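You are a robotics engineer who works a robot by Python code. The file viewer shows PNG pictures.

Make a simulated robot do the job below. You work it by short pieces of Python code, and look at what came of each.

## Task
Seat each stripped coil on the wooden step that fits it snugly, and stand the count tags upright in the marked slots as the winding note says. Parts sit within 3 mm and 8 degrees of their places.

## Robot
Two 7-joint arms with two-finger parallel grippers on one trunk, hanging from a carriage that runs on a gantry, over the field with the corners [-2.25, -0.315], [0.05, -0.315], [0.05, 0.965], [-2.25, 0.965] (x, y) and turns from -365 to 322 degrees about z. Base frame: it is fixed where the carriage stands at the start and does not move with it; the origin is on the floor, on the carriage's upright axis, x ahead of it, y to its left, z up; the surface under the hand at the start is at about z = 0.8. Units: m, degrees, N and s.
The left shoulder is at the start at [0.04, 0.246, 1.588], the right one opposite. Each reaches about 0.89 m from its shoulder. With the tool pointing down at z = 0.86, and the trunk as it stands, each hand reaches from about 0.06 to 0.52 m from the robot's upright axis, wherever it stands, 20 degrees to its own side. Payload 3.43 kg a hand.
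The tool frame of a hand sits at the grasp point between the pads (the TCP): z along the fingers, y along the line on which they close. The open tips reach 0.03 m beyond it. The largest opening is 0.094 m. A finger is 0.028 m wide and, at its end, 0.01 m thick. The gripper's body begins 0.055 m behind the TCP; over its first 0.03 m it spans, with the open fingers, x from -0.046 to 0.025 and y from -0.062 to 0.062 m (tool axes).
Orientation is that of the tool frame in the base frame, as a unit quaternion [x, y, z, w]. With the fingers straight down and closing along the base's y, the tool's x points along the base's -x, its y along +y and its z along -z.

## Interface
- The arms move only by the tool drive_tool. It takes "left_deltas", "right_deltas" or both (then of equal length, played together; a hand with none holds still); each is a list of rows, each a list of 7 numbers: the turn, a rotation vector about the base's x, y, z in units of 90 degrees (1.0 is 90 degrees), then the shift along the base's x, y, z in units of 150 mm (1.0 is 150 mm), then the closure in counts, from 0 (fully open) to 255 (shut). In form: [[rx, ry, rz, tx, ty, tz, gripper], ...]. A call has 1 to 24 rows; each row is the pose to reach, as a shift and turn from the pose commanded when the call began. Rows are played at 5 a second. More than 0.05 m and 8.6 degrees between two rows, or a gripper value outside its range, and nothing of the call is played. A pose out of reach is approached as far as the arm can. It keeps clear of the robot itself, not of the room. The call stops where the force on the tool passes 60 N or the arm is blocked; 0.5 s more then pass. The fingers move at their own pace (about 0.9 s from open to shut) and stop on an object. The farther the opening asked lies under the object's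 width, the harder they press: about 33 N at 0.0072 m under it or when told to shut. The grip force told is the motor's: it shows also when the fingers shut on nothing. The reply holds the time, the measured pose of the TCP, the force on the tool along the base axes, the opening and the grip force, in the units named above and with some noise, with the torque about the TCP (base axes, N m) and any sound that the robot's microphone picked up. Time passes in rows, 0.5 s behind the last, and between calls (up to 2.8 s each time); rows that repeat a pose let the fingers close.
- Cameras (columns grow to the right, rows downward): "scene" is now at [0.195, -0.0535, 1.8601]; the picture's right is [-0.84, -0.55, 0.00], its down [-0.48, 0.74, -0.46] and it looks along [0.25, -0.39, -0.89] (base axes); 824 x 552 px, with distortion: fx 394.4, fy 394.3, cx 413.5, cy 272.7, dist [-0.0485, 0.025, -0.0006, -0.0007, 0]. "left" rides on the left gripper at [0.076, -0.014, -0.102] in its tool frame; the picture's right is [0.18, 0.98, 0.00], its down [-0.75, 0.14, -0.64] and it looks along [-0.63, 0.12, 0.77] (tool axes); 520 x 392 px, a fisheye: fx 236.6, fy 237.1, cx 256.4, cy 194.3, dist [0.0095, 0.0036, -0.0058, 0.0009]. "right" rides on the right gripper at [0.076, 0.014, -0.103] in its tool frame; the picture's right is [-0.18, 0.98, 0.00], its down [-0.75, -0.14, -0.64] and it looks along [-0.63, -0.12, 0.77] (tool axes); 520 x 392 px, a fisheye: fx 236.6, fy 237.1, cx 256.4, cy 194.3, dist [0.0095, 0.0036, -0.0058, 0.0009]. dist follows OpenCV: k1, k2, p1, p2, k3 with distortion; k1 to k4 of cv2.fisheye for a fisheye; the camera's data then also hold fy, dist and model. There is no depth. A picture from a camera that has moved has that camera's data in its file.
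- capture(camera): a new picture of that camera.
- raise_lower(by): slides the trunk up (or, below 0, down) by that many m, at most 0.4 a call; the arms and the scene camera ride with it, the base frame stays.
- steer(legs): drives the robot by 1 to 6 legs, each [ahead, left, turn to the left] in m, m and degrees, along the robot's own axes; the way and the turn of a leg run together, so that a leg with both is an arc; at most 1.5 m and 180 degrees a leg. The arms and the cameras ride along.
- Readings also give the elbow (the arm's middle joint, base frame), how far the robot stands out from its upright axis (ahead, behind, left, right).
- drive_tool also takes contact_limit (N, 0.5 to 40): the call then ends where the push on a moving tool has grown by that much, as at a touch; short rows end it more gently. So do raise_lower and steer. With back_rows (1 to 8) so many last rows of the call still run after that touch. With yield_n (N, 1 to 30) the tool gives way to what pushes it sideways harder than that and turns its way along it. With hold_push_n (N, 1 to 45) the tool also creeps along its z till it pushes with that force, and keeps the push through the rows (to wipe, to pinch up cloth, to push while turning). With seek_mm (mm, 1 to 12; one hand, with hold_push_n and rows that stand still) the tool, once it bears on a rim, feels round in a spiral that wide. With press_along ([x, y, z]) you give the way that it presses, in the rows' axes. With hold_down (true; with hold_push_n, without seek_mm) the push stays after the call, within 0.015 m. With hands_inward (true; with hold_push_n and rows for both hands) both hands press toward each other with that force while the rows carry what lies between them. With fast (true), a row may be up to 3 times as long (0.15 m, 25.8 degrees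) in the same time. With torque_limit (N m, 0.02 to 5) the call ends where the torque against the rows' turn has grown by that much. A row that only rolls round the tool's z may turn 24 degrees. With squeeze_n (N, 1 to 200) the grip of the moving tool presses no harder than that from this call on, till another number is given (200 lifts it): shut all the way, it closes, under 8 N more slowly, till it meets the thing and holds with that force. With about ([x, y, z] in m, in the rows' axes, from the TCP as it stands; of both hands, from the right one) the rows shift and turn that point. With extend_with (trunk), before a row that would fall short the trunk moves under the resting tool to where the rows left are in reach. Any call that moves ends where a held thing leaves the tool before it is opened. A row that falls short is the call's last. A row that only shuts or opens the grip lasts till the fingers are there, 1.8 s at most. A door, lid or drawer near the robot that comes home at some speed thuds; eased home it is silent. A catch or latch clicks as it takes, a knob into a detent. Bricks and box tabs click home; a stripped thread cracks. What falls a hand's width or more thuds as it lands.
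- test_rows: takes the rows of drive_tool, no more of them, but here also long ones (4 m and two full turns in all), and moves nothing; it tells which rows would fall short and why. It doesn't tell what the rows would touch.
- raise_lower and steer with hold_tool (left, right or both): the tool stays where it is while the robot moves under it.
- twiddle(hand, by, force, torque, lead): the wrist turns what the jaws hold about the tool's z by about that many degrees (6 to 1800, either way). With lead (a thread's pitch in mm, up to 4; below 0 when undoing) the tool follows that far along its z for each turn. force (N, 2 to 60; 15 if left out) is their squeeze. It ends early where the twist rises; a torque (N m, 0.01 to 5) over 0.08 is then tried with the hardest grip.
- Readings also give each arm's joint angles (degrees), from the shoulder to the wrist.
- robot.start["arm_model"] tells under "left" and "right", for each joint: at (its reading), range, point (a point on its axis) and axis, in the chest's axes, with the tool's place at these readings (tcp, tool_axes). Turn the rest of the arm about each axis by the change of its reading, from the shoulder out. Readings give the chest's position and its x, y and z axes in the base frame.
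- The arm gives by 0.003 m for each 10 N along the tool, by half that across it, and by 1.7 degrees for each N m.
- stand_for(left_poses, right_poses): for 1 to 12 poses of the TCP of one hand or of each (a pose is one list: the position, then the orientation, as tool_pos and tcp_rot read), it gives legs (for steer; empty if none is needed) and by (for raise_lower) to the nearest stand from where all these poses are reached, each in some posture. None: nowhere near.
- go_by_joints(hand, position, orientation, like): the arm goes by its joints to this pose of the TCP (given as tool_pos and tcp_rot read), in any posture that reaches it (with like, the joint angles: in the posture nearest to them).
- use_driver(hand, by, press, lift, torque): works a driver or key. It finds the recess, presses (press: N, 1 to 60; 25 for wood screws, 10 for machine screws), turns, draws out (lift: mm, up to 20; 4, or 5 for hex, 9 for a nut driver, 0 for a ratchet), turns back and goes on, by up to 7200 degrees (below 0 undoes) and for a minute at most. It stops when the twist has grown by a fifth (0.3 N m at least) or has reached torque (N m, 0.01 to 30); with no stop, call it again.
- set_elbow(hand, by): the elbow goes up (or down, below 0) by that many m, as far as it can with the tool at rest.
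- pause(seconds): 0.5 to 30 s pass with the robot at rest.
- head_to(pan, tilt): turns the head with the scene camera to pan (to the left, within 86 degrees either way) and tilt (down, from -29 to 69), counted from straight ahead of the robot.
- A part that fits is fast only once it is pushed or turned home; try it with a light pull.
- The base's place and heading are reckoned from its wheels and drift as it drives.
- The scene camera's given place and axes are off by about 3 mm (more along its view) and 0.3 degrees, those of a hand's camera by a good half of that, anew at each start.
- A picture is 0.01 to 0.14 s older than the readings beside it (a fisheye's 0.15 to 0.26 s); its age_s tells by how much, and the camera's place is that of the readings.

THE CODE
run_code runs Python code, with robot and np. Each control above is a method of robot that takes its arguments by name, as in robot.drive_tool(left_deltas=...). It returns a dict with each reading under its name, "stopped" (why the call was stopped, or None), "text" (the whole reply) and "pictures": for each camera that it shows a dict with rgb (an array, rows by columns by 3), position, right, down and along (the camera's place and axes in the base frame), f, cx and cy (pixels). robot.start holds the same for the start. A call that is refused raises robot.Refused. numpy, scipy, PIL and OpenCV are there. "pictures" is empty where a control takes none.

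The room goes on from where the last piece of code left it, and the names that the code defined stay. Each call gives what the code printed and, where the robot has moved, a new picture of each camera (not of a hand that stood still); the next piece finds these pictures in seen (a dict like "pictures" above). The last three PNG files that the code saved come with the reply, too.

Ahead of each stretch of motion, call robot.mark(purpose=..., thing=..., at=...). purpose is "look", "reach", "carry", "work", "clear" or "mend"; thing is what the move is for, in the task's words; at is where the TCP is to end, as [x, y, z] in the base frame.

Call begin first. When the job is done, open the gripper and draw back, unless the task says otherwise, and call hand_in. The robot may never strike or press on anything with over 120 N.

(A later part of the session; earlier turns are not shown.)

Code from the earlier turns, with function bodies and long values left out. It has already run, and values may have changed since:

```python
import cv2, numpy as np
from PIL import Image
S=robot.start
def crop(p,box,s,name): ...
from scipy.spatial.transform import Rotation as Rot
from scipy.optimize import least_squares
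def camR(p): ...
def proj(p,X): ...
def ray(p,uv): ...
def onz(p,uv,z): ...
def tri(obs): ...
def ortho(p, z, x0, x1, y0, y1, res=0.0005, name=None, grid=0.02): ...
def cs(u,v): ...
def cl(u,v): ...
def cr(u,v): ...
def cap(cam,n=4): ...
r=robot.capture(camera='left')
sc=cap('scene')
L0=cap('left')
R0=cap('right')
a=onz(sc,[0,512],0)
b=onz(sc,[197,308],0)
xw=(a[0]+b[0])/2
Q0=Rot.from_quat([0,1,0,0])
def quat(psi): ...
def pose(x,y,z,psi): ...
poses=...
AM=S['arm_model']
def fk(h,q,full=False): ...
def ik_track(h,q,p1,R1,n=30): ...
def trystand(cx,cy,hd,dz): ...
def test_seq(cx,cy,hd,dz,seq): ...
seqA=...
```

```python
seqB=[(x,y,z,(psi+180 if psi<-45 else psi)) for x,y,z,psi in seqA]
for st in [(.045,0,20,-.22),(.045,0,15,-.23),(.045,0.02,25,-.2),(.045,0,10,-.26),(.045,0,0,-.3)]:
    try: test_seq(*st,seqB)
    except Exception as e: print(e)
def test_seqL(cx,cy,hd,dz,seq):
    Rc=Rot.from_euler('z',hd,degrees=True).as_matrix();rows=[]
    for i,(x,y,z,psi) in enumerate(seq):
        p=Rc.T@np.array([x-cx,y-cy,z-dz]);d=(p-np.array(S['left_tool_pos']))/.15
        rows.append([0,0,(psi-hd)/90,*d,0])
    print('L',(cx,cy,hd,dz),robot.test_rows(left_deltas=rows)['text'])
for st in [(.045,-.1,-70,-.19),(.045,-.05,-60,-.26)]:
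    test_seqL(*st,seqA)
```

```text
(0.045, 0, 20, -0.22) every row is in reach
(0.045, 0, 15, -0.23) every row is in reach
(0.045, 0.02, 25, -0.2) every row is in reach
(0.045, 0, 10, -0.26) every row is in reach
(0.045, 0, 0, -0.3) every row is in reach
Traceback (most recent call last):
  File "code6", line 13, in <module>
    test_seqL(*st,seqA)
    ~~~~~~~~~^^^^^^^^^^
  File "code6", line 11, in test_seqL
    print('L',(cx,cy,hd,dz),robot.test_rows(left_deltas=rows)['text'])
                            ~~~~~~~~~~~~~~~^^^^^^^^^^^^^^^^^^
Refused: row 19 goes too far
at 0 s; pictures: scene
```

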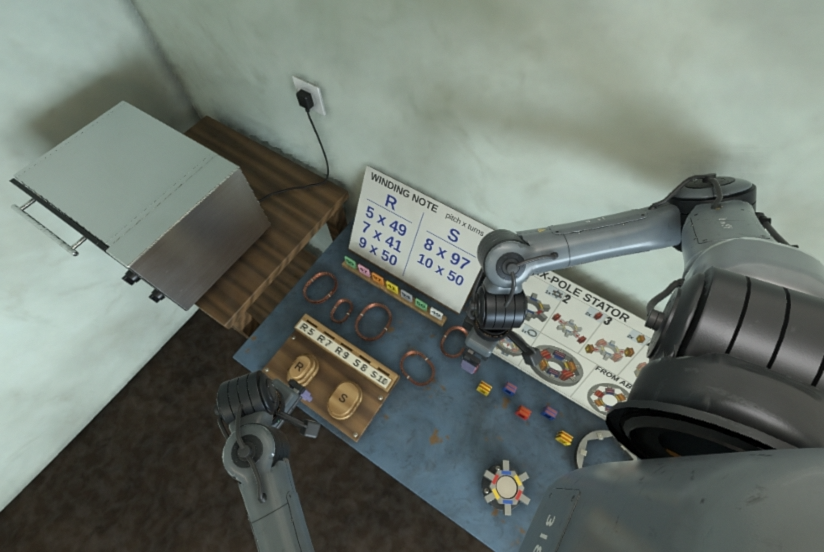

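```python
LOG=[];ST=dict(S)
def upd(r,show=True):
    ST.update({k:v for k,v in r.items() if k!='pictures'});LOG.append(r)
    if show:
        e=(Rot.from_quat(ST['right_tcp_rot'])*Q0.inv()).as_euler('zyx',degrees=True)
        print('t',ST['time'],'stop',r['stopped'],'pos',np.array(ST['right_tool_pos']),'eul',np.round(e,2),'F',ST['right_wrist_force'],'M',ST['right_moment'],'w',ST['right_width'],'g',ST['right_finger_force'],'\n  q',ST['right_joint angles'],'elb',ST['right_elbow'])
    return r
CMD={}
def sync():
    CMD['p']=np.array(ST['right_tool_pos'],float);CMD['R']=Rot.from_quat(ST['right_tcp_rot'])
def Rpsi(psi): return Rot.from_quat(quat(psi))
def cnt(w): return float(np.clip(255*(1-w/0.094),0,255))
CMD['g']=0
def plan(wps,psi=None,g=None,step=0.04,astep=8.0,rot_span=(0,1),g_span=(0,1),rad=0.03,nmin=1,R=None):
    P=[CMD['p']]+[np.array(w,float) for w in wps]
    pts=[P[0]]
    for i in range(1,len(P)-1):
        a=P[i-1]-P[i];b=P[i+1]-P[i];la=np.linalg.norm(a);lb=np.linalg.norm(b)
        A=P[i]+a/la*min(rad,la*.5);B=P[i]+b/lb*min(rad,lb*.5)
        for t in np.linspace(0,1,12): pts.append((1-t)**2*A+2*t*(1-t)*P[i]+t*t*B)
    pts.append(P[-1]);pts=np.array(pts)
    s=np.r_[0,np.cumsum(np.linalg.norm(np.diff(pts,axis=0),axis=1)+1e-9)];L=s[-1]
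    Rt=R if R is not None else (CMD['R'] if psi is None else Rpsi(psi))
    rv=np.degrees((Rt*CMD['R'].inv()).as_rotvec());g1=CMD['g'] if g is None else g
    for n in range(nmin,25):
        v=np.minimum(1,np.minimum(np.arange(n)+.8,n-np.arange(n)-.2)/3.);u=np.cumsum(v)/v.sum()
        X=np.stack([np.interp(u*L,s,pts[:,k]) for k in range(3)],1)-P[0]
        tt=(np.arange(n)+1)/n
        t0,t1=np.interp(rot_span,np.r_[0,u],np.r_[0,tt])
        fr=np.clip((tt-t0)/(t1-t0),0,1);fg=np.clip((u-g_span[0])/(g_span[1]-g_span[0]),0,1)
        ds=np.linalg.norm(np.diff(np.r_[np.zeros((1,3)),X],axis=0),axis=1).max();da=np.diff(np.r_[0,fr]).max()*np.linalg.norm(rv)
        if ds<=step and da<=astep: break
    assert ds<0.05 and da<8.6,(ds,da)
    rows=np.c_[fr[:,None]*rv/90,X/.15,CMD['g']+(g1-CMD['g'])*fg]
    return rows.tolist(),P[-1],Rt,g1
def go(wps,psi=None,g=None,kw={},**k):
    rows,p,Rt,g1=plan(wps,psi,g,**k)
    r=upd(robot.drive_tool(right_deltas=rows,**kw))
    CMD.update(p=p,R=Rt,g=g1)
    if r['stopped'] or 'short' in r['text']: print(r['text']);sync()
    return r
robot.mark(purpose='reach',thing='largest coil',at=[0.511,-0.321,1.11])
r=upd(robot.steer(legs=[[0.045,0,20]]));print(r['text'])
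sync()
r=go([[0.511,-0.321,1.105]],psi=91);print(r['text'])
V={}
V['hi']=cap('right');crop(V['hi'],(60,0,460,260),3,'a.png')
```

```text
t 1.6 stop None pos [ 0.3578 -0.2269  1.1008] eul [19.92 -0.02 -0.11] F [0.0, 0.0, -0.3] M [-0.01, 0.01, 0.0] w 0.0939 g 0.1 
  q [-14.2, 62.8, -22.3, 126.3, -75.5, -43.3, 122.6] elb [0.2563, -0.4948, 1.4205]
time: 1.6
left_tool_pos: [0.4813, 0.1613, 1.0647]
left_tcp_rot: [-0.174, 0.985, 0.001, 0.0]
left_wrist_force: [-0.1, 0.0, 0.5]
left_moment: [0.02, -0.03, 0.02]
left_width: 0.0939
left_finger_force: 0.1
left_joint angles: [15.0, -8.5, -28.1, 74.8, -6.9, -92.0, 36.2]
left_elbow: [0.1273, 0.2292, 1.2725]
right_tool_pos: [0.3578, -0.2269, 1.1008]
right_tcp_rot: [-0.173, 0.985, -0.001, 0.0]
right_wrist_force: [0.0, 0.0, -0.3]
right_moment: [-0.01, 0.01, 0.0]
right_width: 0.0939
right_finger_force: 0.1
right_joint angles: [-14.2, 62.8, -22.3, 126.3, -75.5, -43.3, 122.6]
right_elbow: [0.2563, -0.4948, 1.4205]
trunk travel left (down, up): [-0.741, 0.04]
robot x, y, heading: [0.0436, 0.0081, 19.9]
stands out: [0.517, 0.094, 0.311, 0.626]
chest position: [0.0447, 0.0079, 1.5877]
chest axes: [[0.9404, 0.3399, -0.0001], [-0.3399, 0.9404, 0.0], [0.0001, 0.0001, 1.0]]
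head pan, tilt: [-56.8, 62.3]
t 3.8 stop None pos [ 0.5119 -0.3216  1.1045] eul [90.97  0.41  0.08] F [0.3, -0.5, -0.4] M [0.03, -0.01, -0.02] w 0.0939 g 0.1 
  q [3.7, 71.0, -27.1, 100.9, -70.9, -22.9, 31.1] elb [0.3087, -0.4959, 1.4669]
time: 3.8
left_tool_pos: [0.4815, 0.1618, 1.0647]
left_tcp_rot: [-0.174, 0.985, 0.001, 0.0]
left_wrist_force: [-1.1, -0.5, 0.2]
left_moment: [-0.01, 0.0, -0.01]
left_width: 0.0939
left_finger_force: 0.1
left_joint angles: [15.0, -8.5, -28.1, 74.9, -6.9, -92.1, 36.2]
left_elbow: [0.1265, 0.2289, 1.2729]
right_tool_pos: [0.5119, -0.3216, 1.1045]
right_tcp_rot: [0.713, -0.701, -0.003, 0.002]
right_wrist_force: [0.3, -0.5, -0.4]
right_moment: [0.03, -0.01, -0.02]
right_width: 0.0939
right_finger_force: 0.1
right_joint angles: [3.7, 71.0, -27.1, 100.9, -70.9, -22.9, 31.1]
right_elbow: [0.3087, -0.4959, 1.4669]
right joints allow a turn about the tool's z of: [140.0, -200.0]
trunk travel left (down, up): [-0.741, 0.04]
robot x, y, heading: [0.0438, 0.0082, 19.9]
stands out: [0.517, 0.094, 0.311, 0.637]
chest position: [0.0443, 0.0074, 1.5876]
chest axes: [[0.9403, 0.3403, -0.0001], [-0.3403, 0.9403, 0.0], [0.0001, 0.0, 1.0]]
head pan, tilt: [-56.8, 62.3]
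at 4 s; pictures: scene, right, left, a.png
```

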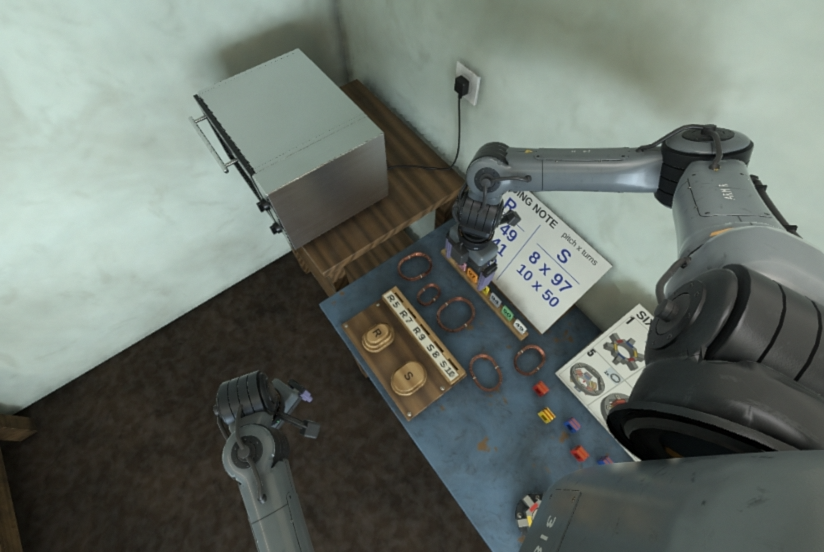

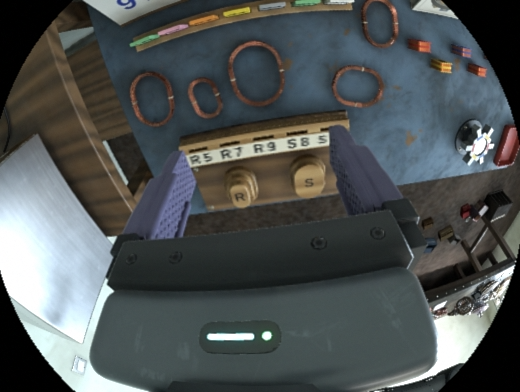

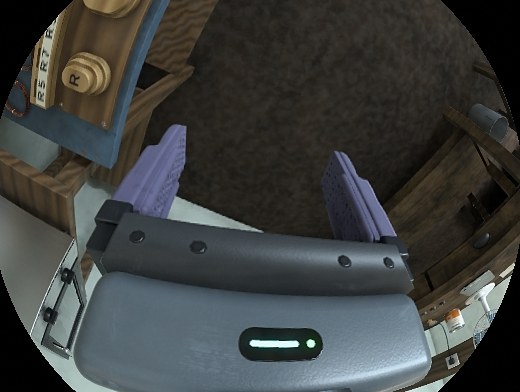

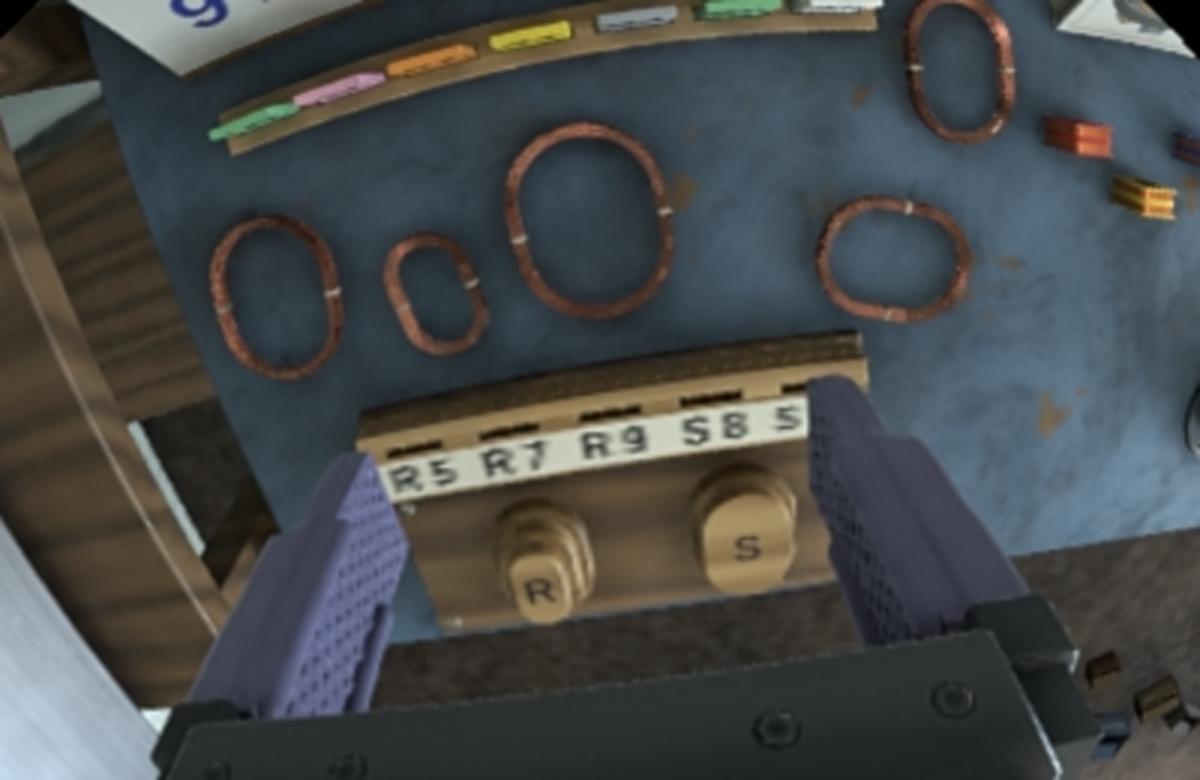

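```python
L1=cap('left');sc1=cap('scene')
robot.mark(purpose='reach',thing='largest coil',at=[0.511,-0.321,0.885])
r=upd(robot.raise_lower(by=-0.22));print(r['text'])
CMD['p']=CMD['p']+[0,0,-0.22]
V['c10h']=cap('right');crop(V['c10h'],(60,0,460,260),3,'a.png')
L2=cap('left');sc2=cap('scene')
ortho(V['c10h'],0.805,0.43,0.59,-0.40,-0.24,res=0.0002,name='b.png',grid=0.01);
ortho(V['hi'],0.805,0.43,0.59,-0.40,-0.24,res=0.0002,name='c.png',grid=0.01);
```

```text
t 6.9 stop None pos [ 0.5138 -0.3214  0.8865] eul [90.81  0.24 -0.08] F [-0.7, 0.0, -0.4] M [0.03, 0.01, 0.01] w 0.0939 g 0.0 
  q [3.6, 70.8, -26.9, 100.7, -71.0, -23.0, 31.1] elb [0.3064, -0.4944, 1.2459]
time: 6.9
left_tool_pos: [0.4823, 0.1614, 0.8459]
left_tcp_rot: [-0.174, 0.985, 0.001, 0.0]
left_wrist_force: [1.0, 0.2, 1.4]
left_moment: [0.0, 0.03, 0.01]
left_width: 0.0939
left_finger_force: 0.1
left_joint angles: [14.9, -8.5, -28.4, 74.9, -5.6, -92.0, 35.2]
left_elbow: [0.1258, 0.2285, 1.0552]
right_tool_pos: [0.5138, -0.3214, 0.8865]
right_tcp_rot: [0.712, -0.702, -0.001, 0.002]
right_wrist_force: [-0.7, 0.0, -0.4]
right_moment: [0.03, 0.01, 0.01]
right_width: 0.0939
right_finger_force: 0.0
right_joint angles: [3.6, 70.8, -26.9, 100.7, -71.0, -23.0, 31.1]
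right_elbow: [0.3064, -0.4944, 1.2459]
trunk travel left (down, up): [-0.521, 0.26]
robot x, y, heading: [0.0438, 0.0082, 19.9]
stands out: [0.517, 0.094, 0.311, 0.636]
chest position: [0.0437, 0.007, 1.3698]
chest axes: [[0.9403, 0.3403, 0.0002], [-0.3403, 0.9403, 0.0], [-0.0002, 0.0, 1.0]]
head pan, tilt: [-56.8, 62.3]
at 7 s; pictures: scene, right, left, a.png, b.png, c.png
```

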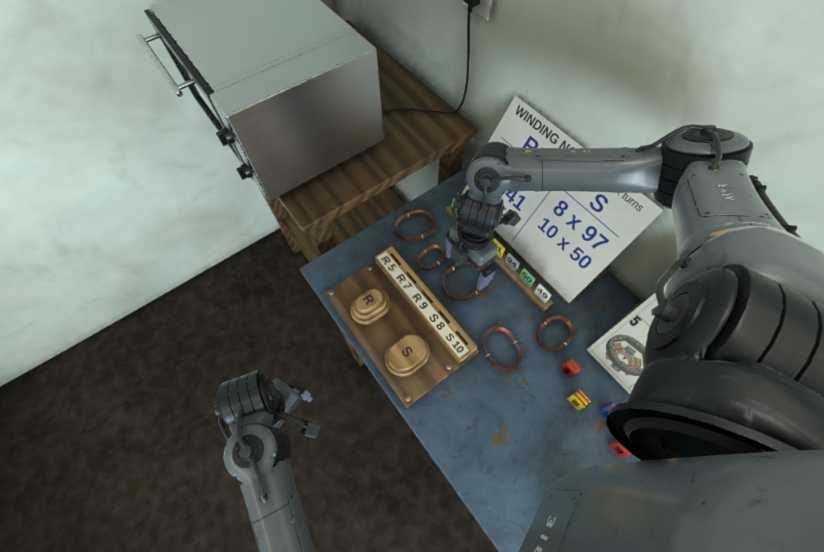

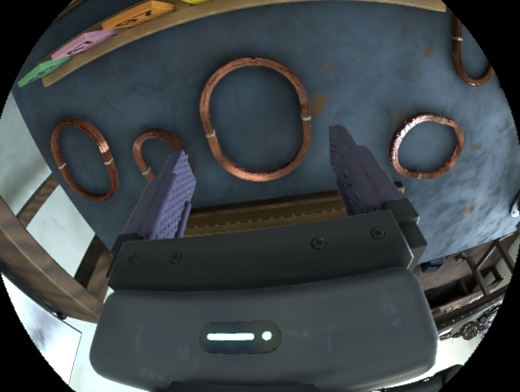

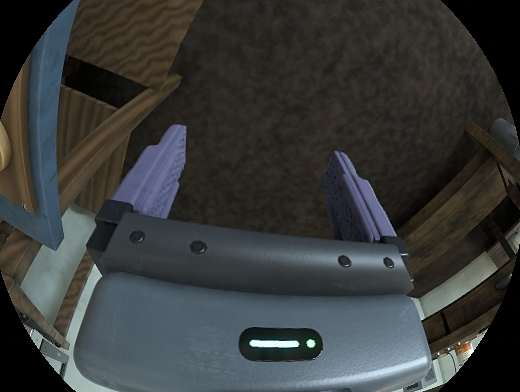

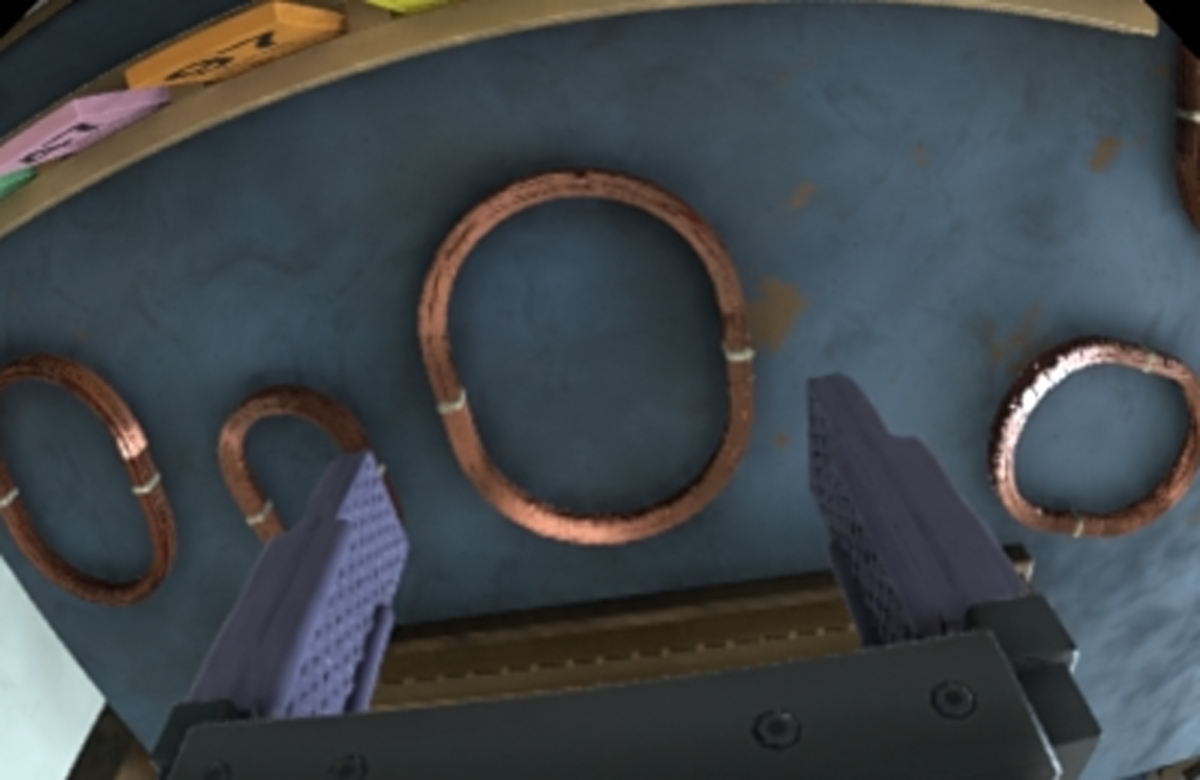

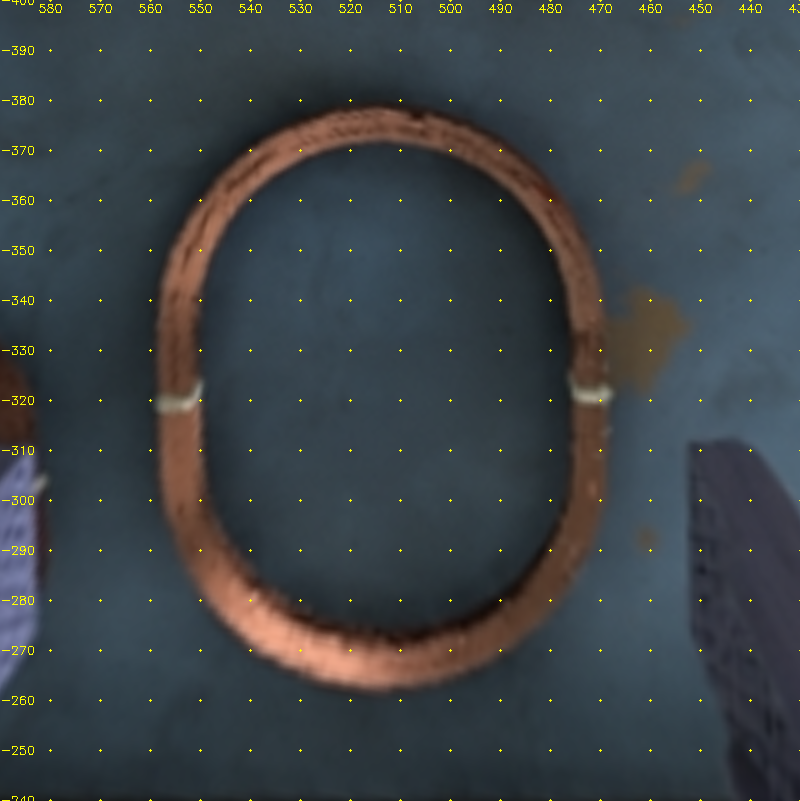

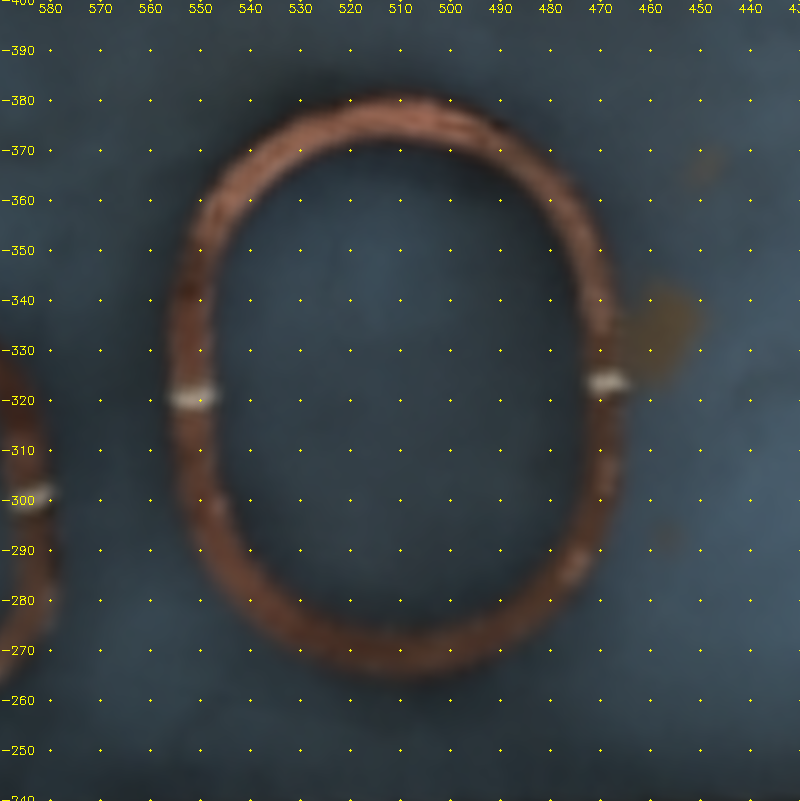

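```python
def toolcam(p,pos,q):
    R=Rot.from_quat(q).as_matrix();d=dict(p)
    d['position']=R.T@(p['position']-np.array(pos))
    for k in ['right','down','along']: d[k]=R.T@p[k]
    return d
for p,r in [(R0,S),(V['hi'],LOG[1]),(V['c10h'],LOG[2])]:
    t=toolcam(p,r['right_tool_pos'],r['right_tcp_rot']);print(t['position'],t['right'],t['down'],t['along'],r['right_tcp_rot'])
def zoom(p,box,s,name=None,pts=None,gam=1.0,tick=5):
    im=p['rgb'][box[1]:box[3],box[0]:box[2]]
    im=cv2.resize(im,None,fx=s,fy=s,interpolation=cv2.INTER_CUBIC)
    im=(255*(im/255.)**gam).astype(np.uint8)
    for u in range(-(-box[0]//tick)*tick,box[2],tick):
        x=int((u-box[0]+.5)*s);cv2.line(im,(x,0),(x,5),(255,255,0),1)
        if u%(2*tick)==0: cv2.putText(im,str(u),(x-12,17),0,.4,(255,255,0),1)
    for v in range(-(-box[1]//tick)*tick,box[3],tick):
        y=int((v-box[1]+.5)*s);cv2.line(im,(0,y),(5,y),(255,255,0),1)
        if v%(2*tick)==0: cv2.putText(im,str(v),(7,y+4),0,.4,(255,255,0),1)
    if pts is not None:
        for u,v in np.reshape(pts,(-1,2)):
            cv2.circle(im,(int(round((u-box[0]+.5)*s-.5)),int(round((v-box[1]+.5)*s-.5))),1,(0,255,0),-1)
    if name: Image.fromarray(im).save(name)
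    return im
TC=toolcam(R0,S['right_tool_pos'],S['right_tcp_rot'])
pts=proj(TC,[[x,y,z] for y in(-.047,.047) for z in (0.03,0) for x in np.arange(-.014,.0141,.002)])
zoom(R0,(140,135,220,245),10,'a.png',pts,.8);zoom(R0,(315,112,395,222),10,'b.png',pts,.8);
Image.fromarray(np.hstack([zoom(V['c10h'],(160,140,210,200),12,None,None,.6),zoom(V['c10h'],(315,115,365,175),12,None,None,.6)])).save('c.png')
```

```text
[ 0.0755  0.0141 -0.1019] [-0.1831  0.9831 -0.0003] [-0.7522 -0.1404 -0.6437] [-0.6329 -0.1177  0.7652] [0.0, 1.0, 0.0, 0.0]
[ 0.077   0.0138 -0.1043] [-0.182   0.9833  0.0014] [-0.7559 -0.139  -0.6398] [-0.6289 -0.1175  0.7686] [0.713, -0.701, -0.003, 0.002]
[ 0.0772  0.0146 -0.1027] [-0.1843  0.9829  0.0019] [-0.7533 -0.14   -0.6426] [-0.6313 -0.1199  0.7661] [0.712, -0.702, -0.001, 0.002]
at 7 s; pictures: a.png, b.png, c.png
```

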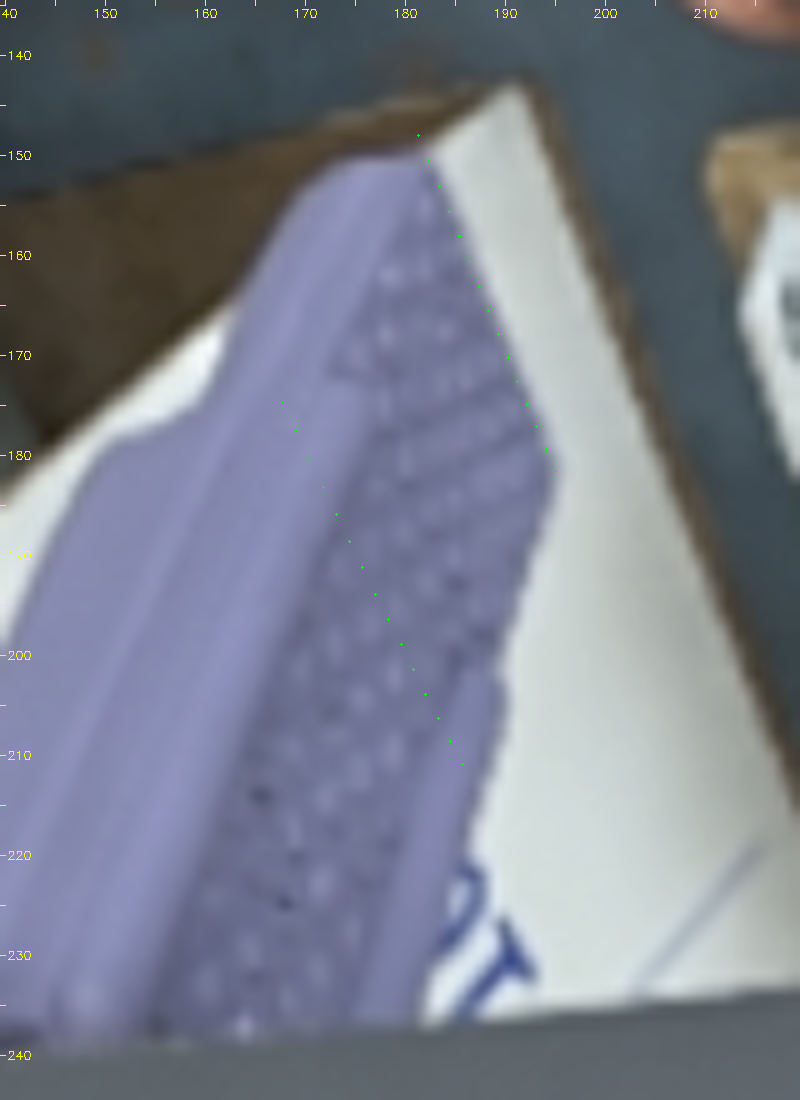

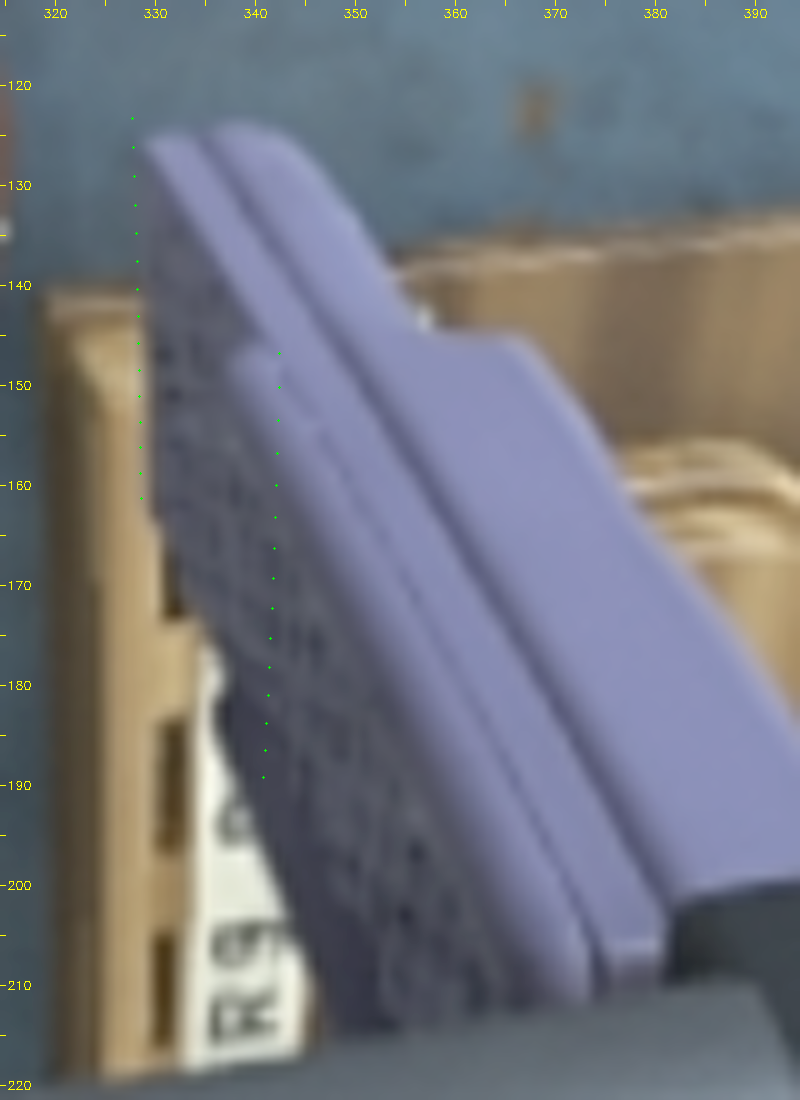

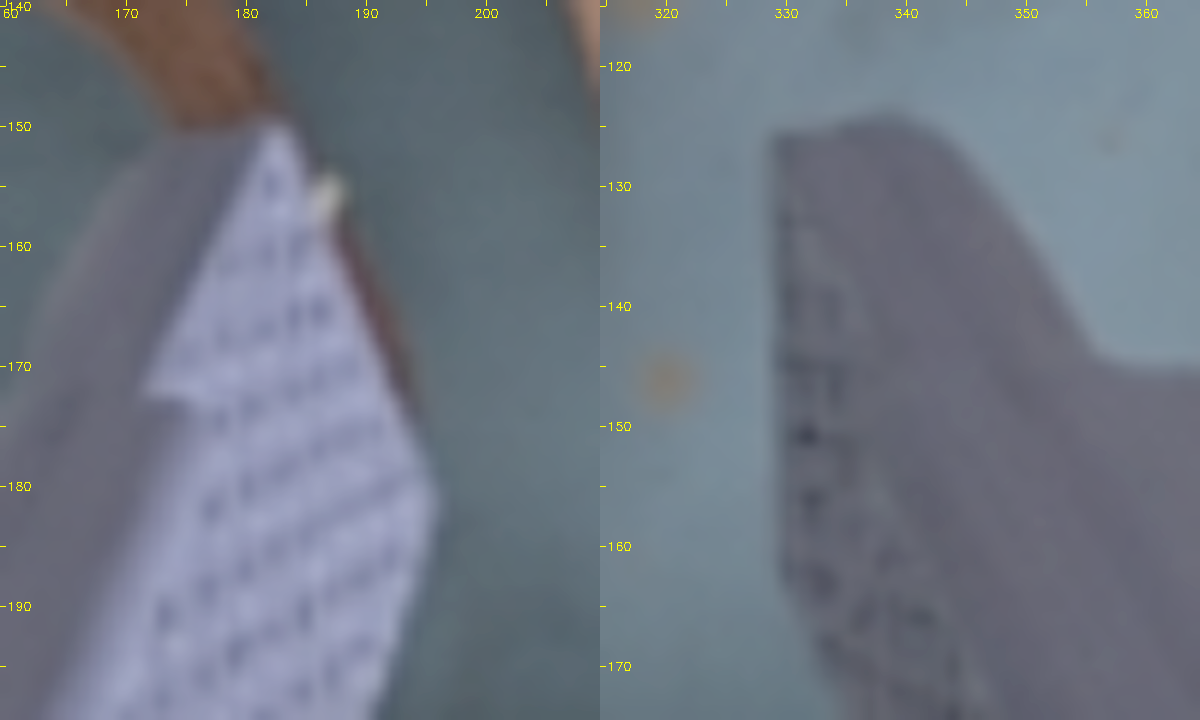

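```python
for k in ['hi','c10h']: print(k,V[k]['position'],V[k]['right'],V[k]['along'])
print(L1['position'],L2['position'],L1['along'],L2['along']);print(sc1['position'],sc2['position'],sc1['along'],sc2['along'])
tcs=[toolcam(p,r['right_tool_pos'],r['right_tcp_rot']) for p,r in [(R0,S),(V['hi'],LOG[1]),(V['c10h'],LOG[2])]]
TCn=dict(TC)
for k in ['position','right','down','along']: TCn[k]=np.mean([t[k] for t in tcs],0)
print('nominal',TCn['position'],TCn['right'],TCn['down'],TCn['along'])
tips=np.array([[.014,-.047,.03],[-.014,-.047,.03],[.014,.047,.03],[-.014,.047,.03]]);tuv=np.array([[182.7,149.3],[195.6,181],[328.6,125.2],[329.3,163.3]])
def f(x):
    t=dict(TCn);t['position']=TCn['position']+x;return (proj(t,tips)-tuv).ravel()
o=least_squares(f,np.zeros(3));print(o.x,o.fun)
TCt=dict(TCn);TCt['position']=TCn['position']+o.x
def toolpose(p):
    R=camR(p).T@camR(TCn);return p['position']-R@TCn['position'],R
def fix(p):
    t,R=toolpose(p);d=dict(p);d['position']=t+R@TCt['position'];d['tcp']=t;d['Rt']=R;return d
def eul(R): return (Rot.from_matrix(R)*Q0.inv()).as_euler('zyx',degrees=True)
for k in V: t,R=toolpose(V[k]);print(k,t,eul(R))
from scipy.ndimage import map_coordinates, gaussian_filter1d
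def stadium(Rr,Lh,n=60):
    per=2*np.pi+4*0.35;s=(np.arange(n)+.5)/n*per;P=[];N=[]
    for t in s:
        sg=1
        if t>per/2: t-=per/2;sg=-1
        if t<0.7: p=np.array([-Lh+2*Lh*t/0.7,-Rr]);nn=np.array([0,-1.])
        else: a=t-0.7-np.pi/2;nn=np.array([np.cos(a),np.sin(a)]);p=np.array([Lh,0])+Rr*nn
        P.append(sg*p);N.append(sg*nn)
    return np.array(P),np.array(N)
def stad3(cx,cy,z,ang,Rr,Lh,n=60):
    P,N=stadium(Rr,Lh,n);a=np.radians(ang);M=np.array([[np.cos(a),-np.sin(a)],[np.sin(a),np.cos(a)]])
    return np.c_[P@M.T+[cx,cy],np.full(n,z)],np.c_[N@M.T,np.zeros(n)]
def sil(p,c,n=60):
    cx,cy,z,ang,Rr,Lh,w,h=c
    P,N=stad3(cx,cy,z,ang,Rr,Lh,n);d=P-p['position'];dn=(d*N).sum(1);dz=d[:,2]
    mn,mz=-dz,dn;k=np.sqrt((w*mn)**2+(h*mz)**2)
    off=N*(w*w*mn/k)[:,None]+np.array([0,0,1.])*(h*h*mz/k)[:,None]
    T=np.cross([0,0,1.],N);X=np.r_[P+off,P-off];T=np.r_[T,T]
    uv=proj(p,X);t=proj(p,X+T*1e-4)-uv;t/=np.linalg.norm(t,axis=1)[:,None];nn=np.c_[-t[:,1],t[:,0]]
    nn*=np.sign(((uv-proj(p,np.r_[P,P]))*nn).sum(1))[:,None]
    return uv,nn
def edges(F,uv,nn,rng,thr):
    s=np.arange(-rng,rng+.01,.1);Q=uv[:,None]+nn[:,None]*s[None,:,None]
    v=map_coordinates(F,[Q[...,1],Q[...,0]],order=1,mode='nearest');g=-gaussian_filter1d(v,5,axis=1,order=1)*10
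    i=g.argmax(1);ok=(g.max(1)>thr)&(i>1)&(i<len(s)-2)&(uv[:,1]>2)&(uv[:,0]>2)&(uv[:,0]<F.shape[1]-3)
    return uv+nn*s[i][:,None],ok
def red(p):
    a=p['rgb'].astype(float);return np.clip((a[...,0]-a[...,2])/(a.sum(2)+40),-.08,.12)*500
def fitcoil(views,c0,free,rngs=(5,3,2,2),Ff=red,mask=None):
    c=np.array(c0,float);Fs=[Ff(p) for p in views];sc_=np.array([1e-3]*3+[1]+[1e-3]*4)
    for rng in rngs:
        E=[]
        for p,F in zip(views,Fs):
            uv,nn=sil(p,c);e,ok=edges(F,uv,nn,rng,10)
            if mask is not None: ok&=mask(uv)
            E.append((e,nn,ok))
        def f(x):
            cc=c.copy();cc[free]+=x*sc_[free]
            return np.concatenate([((sil(p,cc)[0]-e)*nn).sum(1)[ok] for p,(e,nn,ok) in zip(views,E)])
        o=least_squares(f,np.zeros(len(free)),loss='soft_l1',f_scale=.3);c[free]+=o.x*sc_[free]
    return c,len(o.fun),round(float(np.median(np.abs(o.fun))),2)
C0={10:[.512,-.321,.805,89,.041,.012,.0035,.005],9:[.704,-.322,.805,82,.0375,.012,.0035,.005],5:[.606,-.299,.805,96,.0225,.012,.0035,.005],8:[.335,-.278,.805,-11,.034,.012,.0035,.005],7:[.288,-.396,.805,90,.030,.012,.0035,.005]}
for k in C0:
    for nm,p in [('hi',fix(V['hi'])),('lo',fix(V['c10h'])),('R0',fix(R0)),('sc1',sc1),('sc2',sc2)]:
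        if nm=='R0' and k in (9,5): continue
        try: print(k,nm,*fitcoil([p],C0[k],[0,1,3,4,5,6]))
        except Exception as e: print(k,nm,e)
```

```text
hi [ 0.5001 -0.399   1.2088] [-0.9862  0.1653  0.0058] [ 0.1014  0.6318 -0.7685]
c10h [ 0.5007 -0.3987  0.9894] [-0.9854  0.1704  0.002 ] [ 0.1077  0.6318 -0.7675]
[0.4146 0.1242 1.1664] [0.4144 0.1233 0.9474] [ 0.5525  0.3262 -0.7671] [ 0.5526  0.3257 -0.7671]
[0.2461 0.0234 1.8592] [0.2462 0.0234 1.6405] [ 0.3709 -0.2788 -0.8858] [ 0.3711 -0.2788 -0.8857]
nominal [ 0.0766  0.0142 -0.103 ] [-0.1831  0.9831  0.001 ] [-0.7538 -0.1398 -0.642 ] [-0.631  -0.1184  0.7666]
[-0.0003 -0.0004  0.0007] [-0.0957 -0.1933  0.5533  1.5804 -0.2285 -0.4626 -0.1249 -0.8069]
hi [ 0.5122 -0.3223  1.1056] [91.0392  0.4116 -0.0954]
c10h [ 0.5136 -0.322   0.8863] [90.7443  0.1828 -0.0487]
10 hi [ 0.511  -0.3228  0.805  93.0749  0.0409  0.0127  0.0046  0.005 ] 117 0.2
10 lo [ 0.5137 -0.3217  0.805  91.8908  0.0407  0.0127  0.0042  0.005 ] 117 0.3
10 R0 [ 0.5116 -0.3214  0.805  91.2904  0.0409  0.0125  0.0047  0.005 ] 117 0.2
10 sc1 [ 0.5089 -0.3241  0.805  91.9896  0.041   0.0126  0.0055  0.005 ] 117 0.11
10 sc2 [ 0.5089 -0.3239  0.805  88.4775  0.041   0.0129  0.0046  0.005 ] 83 0.15
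9 hi [ 0.7047 -0.3207  0.805  81.843   0.0374  0.0125  0.005   0.005 ] 120 0.3
9 lo [ 0.7058 -0.3238  0.805  80.3304  0.0372  0.0126  0.0049  0.005 ] 120 0.41
9 sc1 [ 0.7039 -0.3247  0.805  81.9524  0.0376  0.0125  0.0062  0.005 ] 120 0.3
9 sc2 [ 0.7048 -0.3244  0.805  81.6947  0.0379  0.0122  0.0057  0.005 ] 120 0.3
5 hi [ 0.6062 -0.298   0.805  96.9963  0.022   0.0124  0.0048  0.005 ] 120 0.3
5 lo [ 0.6084 -0.3012  0.805  97.5285  0.0223  0.0102  0.0045  0.005 ] 70 0.2
5 sc1 [ 0.6047 -0.3005  0.805  96.8175  0.0219  0.0124  0.0053  0.005 ] 120 0.2
5 sc2 [ 0.6055 -0.2999  0.805  96.7687  0.022   0.0124  0.0052  0.005 ] 120 0.2
8 hi [  0.3342  -0.2824   0.805  -11.1892   0.0337   0.0131   0.0045   0.005 ] 120 0.2
8 lo [  0.3389  -0.2783   0.805  -12.5641   0.0334   0.0128   0.0043   0.005 ] 120 0.2
8 R0 [  0.3366  -0.2778   0.805  -11.8052   0.0338   0.0127   0.0041   0.005 ] 120 0.28
8 sc1 [  0.332   -0.2812   0.805  -12.0572   0.034    0.0129   0.0049   0.005 ] 120 0.19
8 sc2 [  0.3326  -0.2809   0.805  -12.145    0.034    0.013    0.0046   0.005 ] 120 0.21
7 hi [ 0.2891 -0.4001  0.805  93.2916  0.0303  0.0119  0.0044  0.005 ] 103 0.29
7 lo [ 0.2917 -0.3993  0.805  90.5287  0.0304  0.0165  0.0042  0.005 ] 61 0.2
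7 R0 [ 0.2901 -0.3948  0.805  92.5547  0.0296  0.0127  0.0043  0.005 ] 120 0.25
7 sc1 [ 0.2852 -0.3991  0.805  92.6332  0.03    0.0126  0.005   0.005 ] 120 0.29
7 sc2 [ 0.2858 -0.3988  0.805  92.4636  0.0301  0.0127  0.0047  0.005 ] 120 0.29
at 7 s; pictures: none, as the robot has not moved
```

```python
def perturb(p,x):
    # x: mm shift of tcp, degrees about tcp
    d=dict(p);R=Rot.from_rotvec(np.radians(x[3:6])).as_matrix();c=p.get('tcp',p['position'])
    d['position']=c+R@(p['position']-c)+np.array(x[:3])*1e-3
    for k in ['right','down','along']: d[k]=R@p[k]
    if 'tcp' in p: d['tcp']=c+np.array(x[:3])*1e-3;d['Rt']=R@p['Rt']
    return d
def matches(pa,pb,z,box,res=0.001,hw=14,sr=8,st=14,valid=None,thr=.75):
    x0,x1,y0,y1=box
    A=ortho(pa,z,*box,res=res,grid=0);B=ortho(pb,z,*box,res=res,grid=0)
    def hp(a): a=np.log(a.astype(np.float32)+8);return cv2.GaussianBlur(a,(0,0),1.2)-cv2.GaussianBlur(a,(0,0),5)
    a,b=hp(A),hp(B);out=[]
    for v in range(hw+sr,A.shape[0]-hw-sr,st):
        for u in range(hw+sr,A.shape[1]-hw-sr,st):
            X=np.array([x1-u*res,y0+v*res,z])
            if valid and not valid(X): continue
            m=cv2.matchTemplate(b[v-hw-sr:v+hw+sr+1,u-hw-sr:u+hw+sr+1],a[v-hw:v+hw+1,u-hw:u+hw+1],cv2.TM_CCOEFF_NORMED)
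            j,i=np.unravel_index(m.argmax(),m.shape)
            if m.max()<thr or min(i,j)<1 or max(i,j)>2*sr-1: continue
            di=.5*(m[j,i-1]-m[j,i+1])/(m[j,i-1]-2*m[j,i]+m[j,i+1]);dj=.5*(m[j-1,i]-m[j+1,i])/(m[j-1,i]-2*m[j,i]+m[j+1,i])
            Xb=X+[-(i+di-sr)*res,(j+dj-sr)*res,0];out.append((proj(pa,X),proj(pb,Xb),X,m.max()))
    return out
def offcoil(X):
    for c in C0.values():
        P,_=stad3(*c[:6])
        if np.min(np.linalg.norm(P[:,:2]-X[:2],axis=1))<0.022: return False
    return -0.40<X[1]<-0.25
hi,lo=fix(V['hi']),fix(V['c10h'])
M=matches(hi,lo,0.80,(0.2,0.75,-0.43,-0.22),hw=10,st=8,valid=offcoil,thr=.7);print(len(M))
ua=np.array([m[0] for m in M]);ub=np.array([m[1] for m in M])
def f(x):
    a=perturb(hi,x[:6]);b=perturb(lo,x[6:12]);X=onz(b,ub,0.8+x[12]*1e-3)
    sg=np.array([.7,.7,.7,.2,.2,.2])
    return np.r_[(proj(a,X)-ua).ravel()/.3,x[:6]/sg,x[6:12]/sg]
o=least_squares(f,np.zeros(13),loss='cauchy');print(o.x,np.median(abs(o.fun)))
print('tcp above table',perturb(lo,o.x[6:12])['tcp'][2]-0.8-o.x[12]*1e-3, eul(perturb(lo,o.x[6:12])['Rt']))
hi2,lo2=perturb(hi,o.x[:6]),perturb(lo,o.x[6:12])
for k in (10,9,8): print(k,*fitcoil([hi2,lo2],C0[k],[0,1,2,3,4,5,6,7]))
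c=fitcoil([hi2,lo2],C0[10],[0,1,2,3,4,5,6,7])[0];print(c[:3]-lo2['tcp'])
zoom(lo2,(185,45,330,195),7,'a.png',sil(lo2,c)[0],.7);zoom(lo2,(0,0,520,260),2,'b.png',ub,.7,tick=20);
```

```text
367
[ 0.4509  0.3552  0.0018  0.1393 -0.3746 -1.1174 -0.4509 -0.3552 -0.0018  0.0319 -0.1246  0.036  -2.8497] 0.49375025599443256
tcp above table 0.08915765944908284 [90.7802  0.0582 -0.0169]
10 [ 0.5135 -0.3215  0.8038 91.7993  0.041   0.0128  0.0042  0.0068] 234 0.29
9 [ 0.7095 -0.3226  0.8018 80.2638  0.0381  0.0125  0.0045  0.0065] 240 0.3
8 [  0.337   -0.2775   0.8028 -12.4694   0.0337   0.0129   0.0042   0.0058] 240 0.2
[ 0.0004  0.0009 -0.0825]
at 7 s; pictures: a.png, b.png
```

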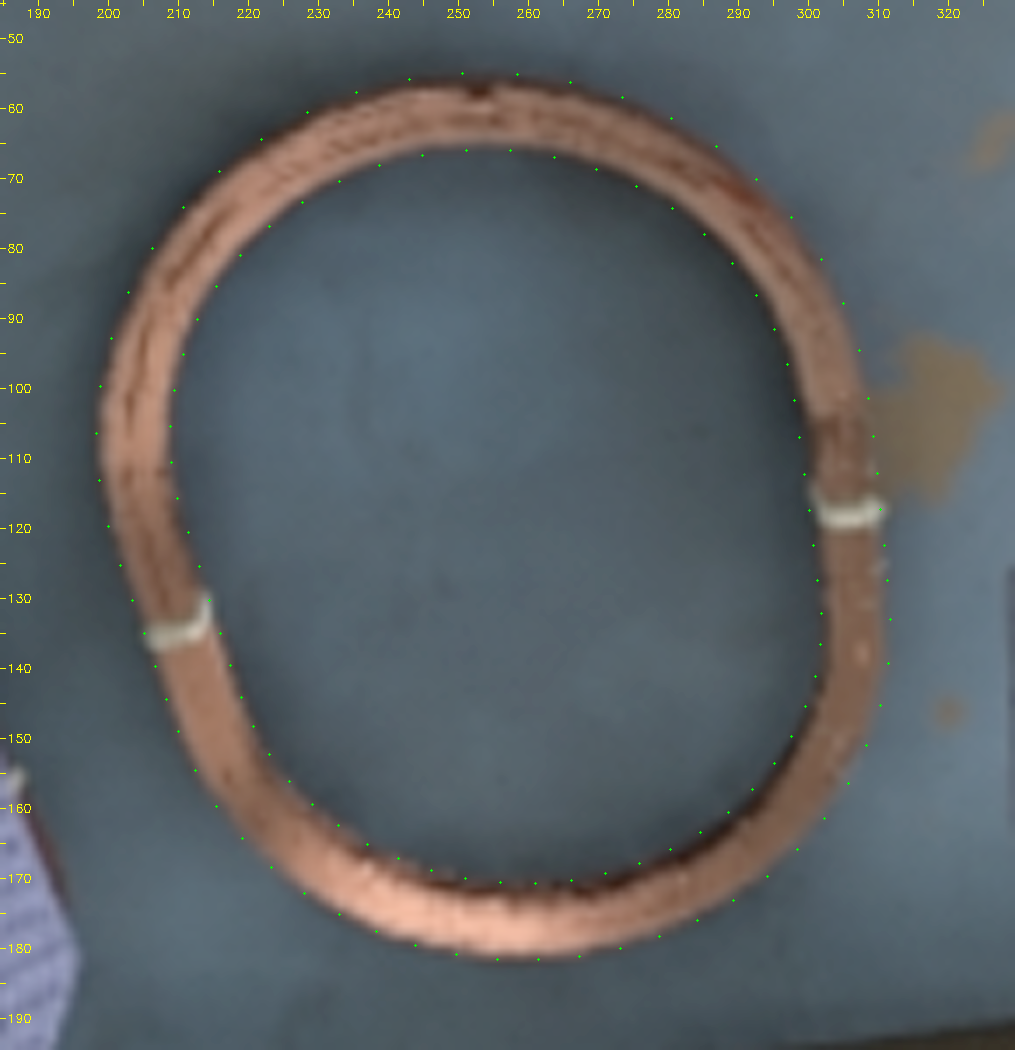

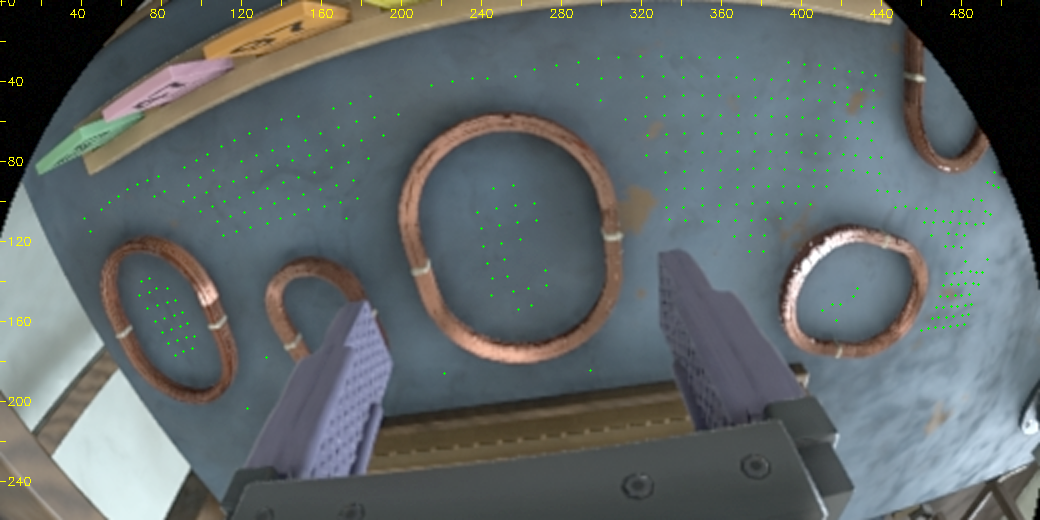

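```python
p=fix(cap('right'));print(p['age_s'],p['tcp'],eul(p['Rt']))
cc=[.5135,-.3215,.8035,91.8,.041,.0128,.0042,.0065]
print(*fitcoil([p],cc,[0,1,3,4,5,6]));print(*fitcoil([lo],cc,[0,1,3,4,5,6]))
for i in range(3):
    q=fix(cap('right',1));print(q['age_s'],q['tcp'],fitcoil([q],cc,[0,1,3,4,5,6])[0])
print(LOG[1]['pictures'].keys(),LOG[2]['pictures'].keys())
for r in LOG[1:3]:
    if 'right' in r['pictures']:
        q=fix(r['pictures']['right']);print(q['age_s'],q['tcp'],eul(q['Rt']),fitcoil([q],cc,[0,1,3,4,5,6])[0])
```

```text
0.227 [ 0.5136 -0.322   0.8863] [90.7443  0.1828 -0.0487]
[ 0.5138 -0.3211  0.8035 91.8705  0.041   0.0128  0.0041  0.0065] 117 0.28
[ 0.5138 -0.3211  0.8035 91.9189  0.0411  0.0128  0.0041  0.0065] 117 0.22
0.227 [ 0.5136 -0.322   0.8863] [ 0.5138 -0.3211  0.8035 91.9479  0.041   0.0128  0.0041  0.0065]
0.227 [ 0.5136 -0.322   0.8863] [ 0.5138 -0.3211  0.8035 91.9217  0.041   0.0129  0.0041  0.0065]
0.227 [ 0.5136 -0.322   0.8863] [ 0.5138 -0.3211  0.8035 91.9041  0.041   0.0129  0.0041  0.0065]
dict_keys([]) dict_keys([])
at 7 s; pictures: none, as the robot has not moved
```

```python
def plan(wps,psi=None,g=None,step=0.042,astep=8.3,rot_span=(0,1),g_span=(0,1),rad=0.03,nmin=2,R=None):
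    P=[CMD['p']]+[np.array(w,float) for w in wps]
    pts=[P[0]]
    for i in range(1,len(P)-1):
        a=P[i-1]-P[i];b=P[i+1]-P[i];la=np.linalg.norm(a);lb=np.linalg.norm(b)
        A=P[i]+a/la*min(rad,la*.5);B=P[i]+b/lb*min(rad,lb*.5)
        for t in np.linspace(0,1,12): pts.append((1-t)**2*A+2*t*(1-t)*P[i]+t*t*B)
    pts.append(P[-1]);pts=np.array(pts)
    s=np.r_[0,np.cumsum(np.linalg.norm(np.diff(pts,axis=0),axis=1)+1e-9)];L=s[-1]
    Rt=R if R is not None else (CMD['R'] if psi is None else Rpsi(psi))
    rv=np.degrees((Rt*CMD['R'].inv()).as_rotvec());g1=CMD['g'] if g is None else g
    for n in range(nmin,25):
        i=np.arange(n);v=np.minimum(np.interp(i,[0,1,2],[.3,.7,1]),np.interp(n-1-i,[0,1,2,3],[.02,.25,.65,1]));u=np.cumsum(v)/v.sum()
        X=np.stack([np.interp(u*L,s,pts[:,k]) for k in range(3)],1)-P[0]
        fr=np.clip((u-rot_span[0])/(rot_span[1]-rot_span[0]),0,1);fg=np.clip((u-g_span[0])/(g_span[1]-g_span[0]),0,1)
        ds=np.linalg.norm(np.diff(np.r_[np.zeros((1,3)),X],axis=0),axis=1).max();da=np.diff(np.r_[0,fr]).max()*np.linalg.norm(rv)
        if ds<=step and da<=astep: break
    assert ds<0.05 and da<8.6,(ds,da)
    rows=np.c_[fr[:,None]*rv/90,X/.15,CMD['g']+(g1-CMD['g'])*fg]
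    return rows.tolist(),P[-1],Rt,g1
def grip(g,**kw):
    r=upd(robot.drive_tool(right_deltas=[[0,0,0,0,0,0,g]],**kw));CMD['g']=g;return r
CMD['p']=np.array([0.5131,-0.3222,0.8863]);CMD['R']=Rpsi(90.8)
tgt=[0.5134,-0.3214,0.8315]
robot.mark(purpose='reach',thing='largest coil',at=tgt)
r=go([[tgt[0],tgt[1],0.86],tgt],psi=91.8,rot_span=(0,.45),step=0.02,kw=dict(contact_limit=5))
p=V['c10g']=fix(cap('right'));print(p['tcp'],eul(p['Rt']))
c,*a=fitcoil([p],cc,[0,1,2,3,6]);print(c,a,c[:3]-p['tcp'])
zoom(p,(140,60,380,240),5,'a.png',sil(p,c)[0],.7,tick=10);
```

```text
t 9.5 stop None pos [ 0.5125 -0.3224  0.8305] eul [91.95  0.4  -0.09] F [0.6, 0.1, 0.3] M [0.01, -0.02, 0.0] w 0.0939 g 0.1 
  q [4.1, 64.8, -30.6, 92.3, -65.2, -26.1, 22.3] elb [0.3049, -0.4773, 1.2131]
[ 0.5126 -0.3209  0.831 ] [91.8504  0.3484 -0.1121]
[ 0.5111 -0.3208  0.8012 92.045   0.041   0.0128  0.0039  0.0065] [120, 0.3] [-0.0014  0.0001 -0.0298]
at 9 s; pictures: scene, right, a.png
```

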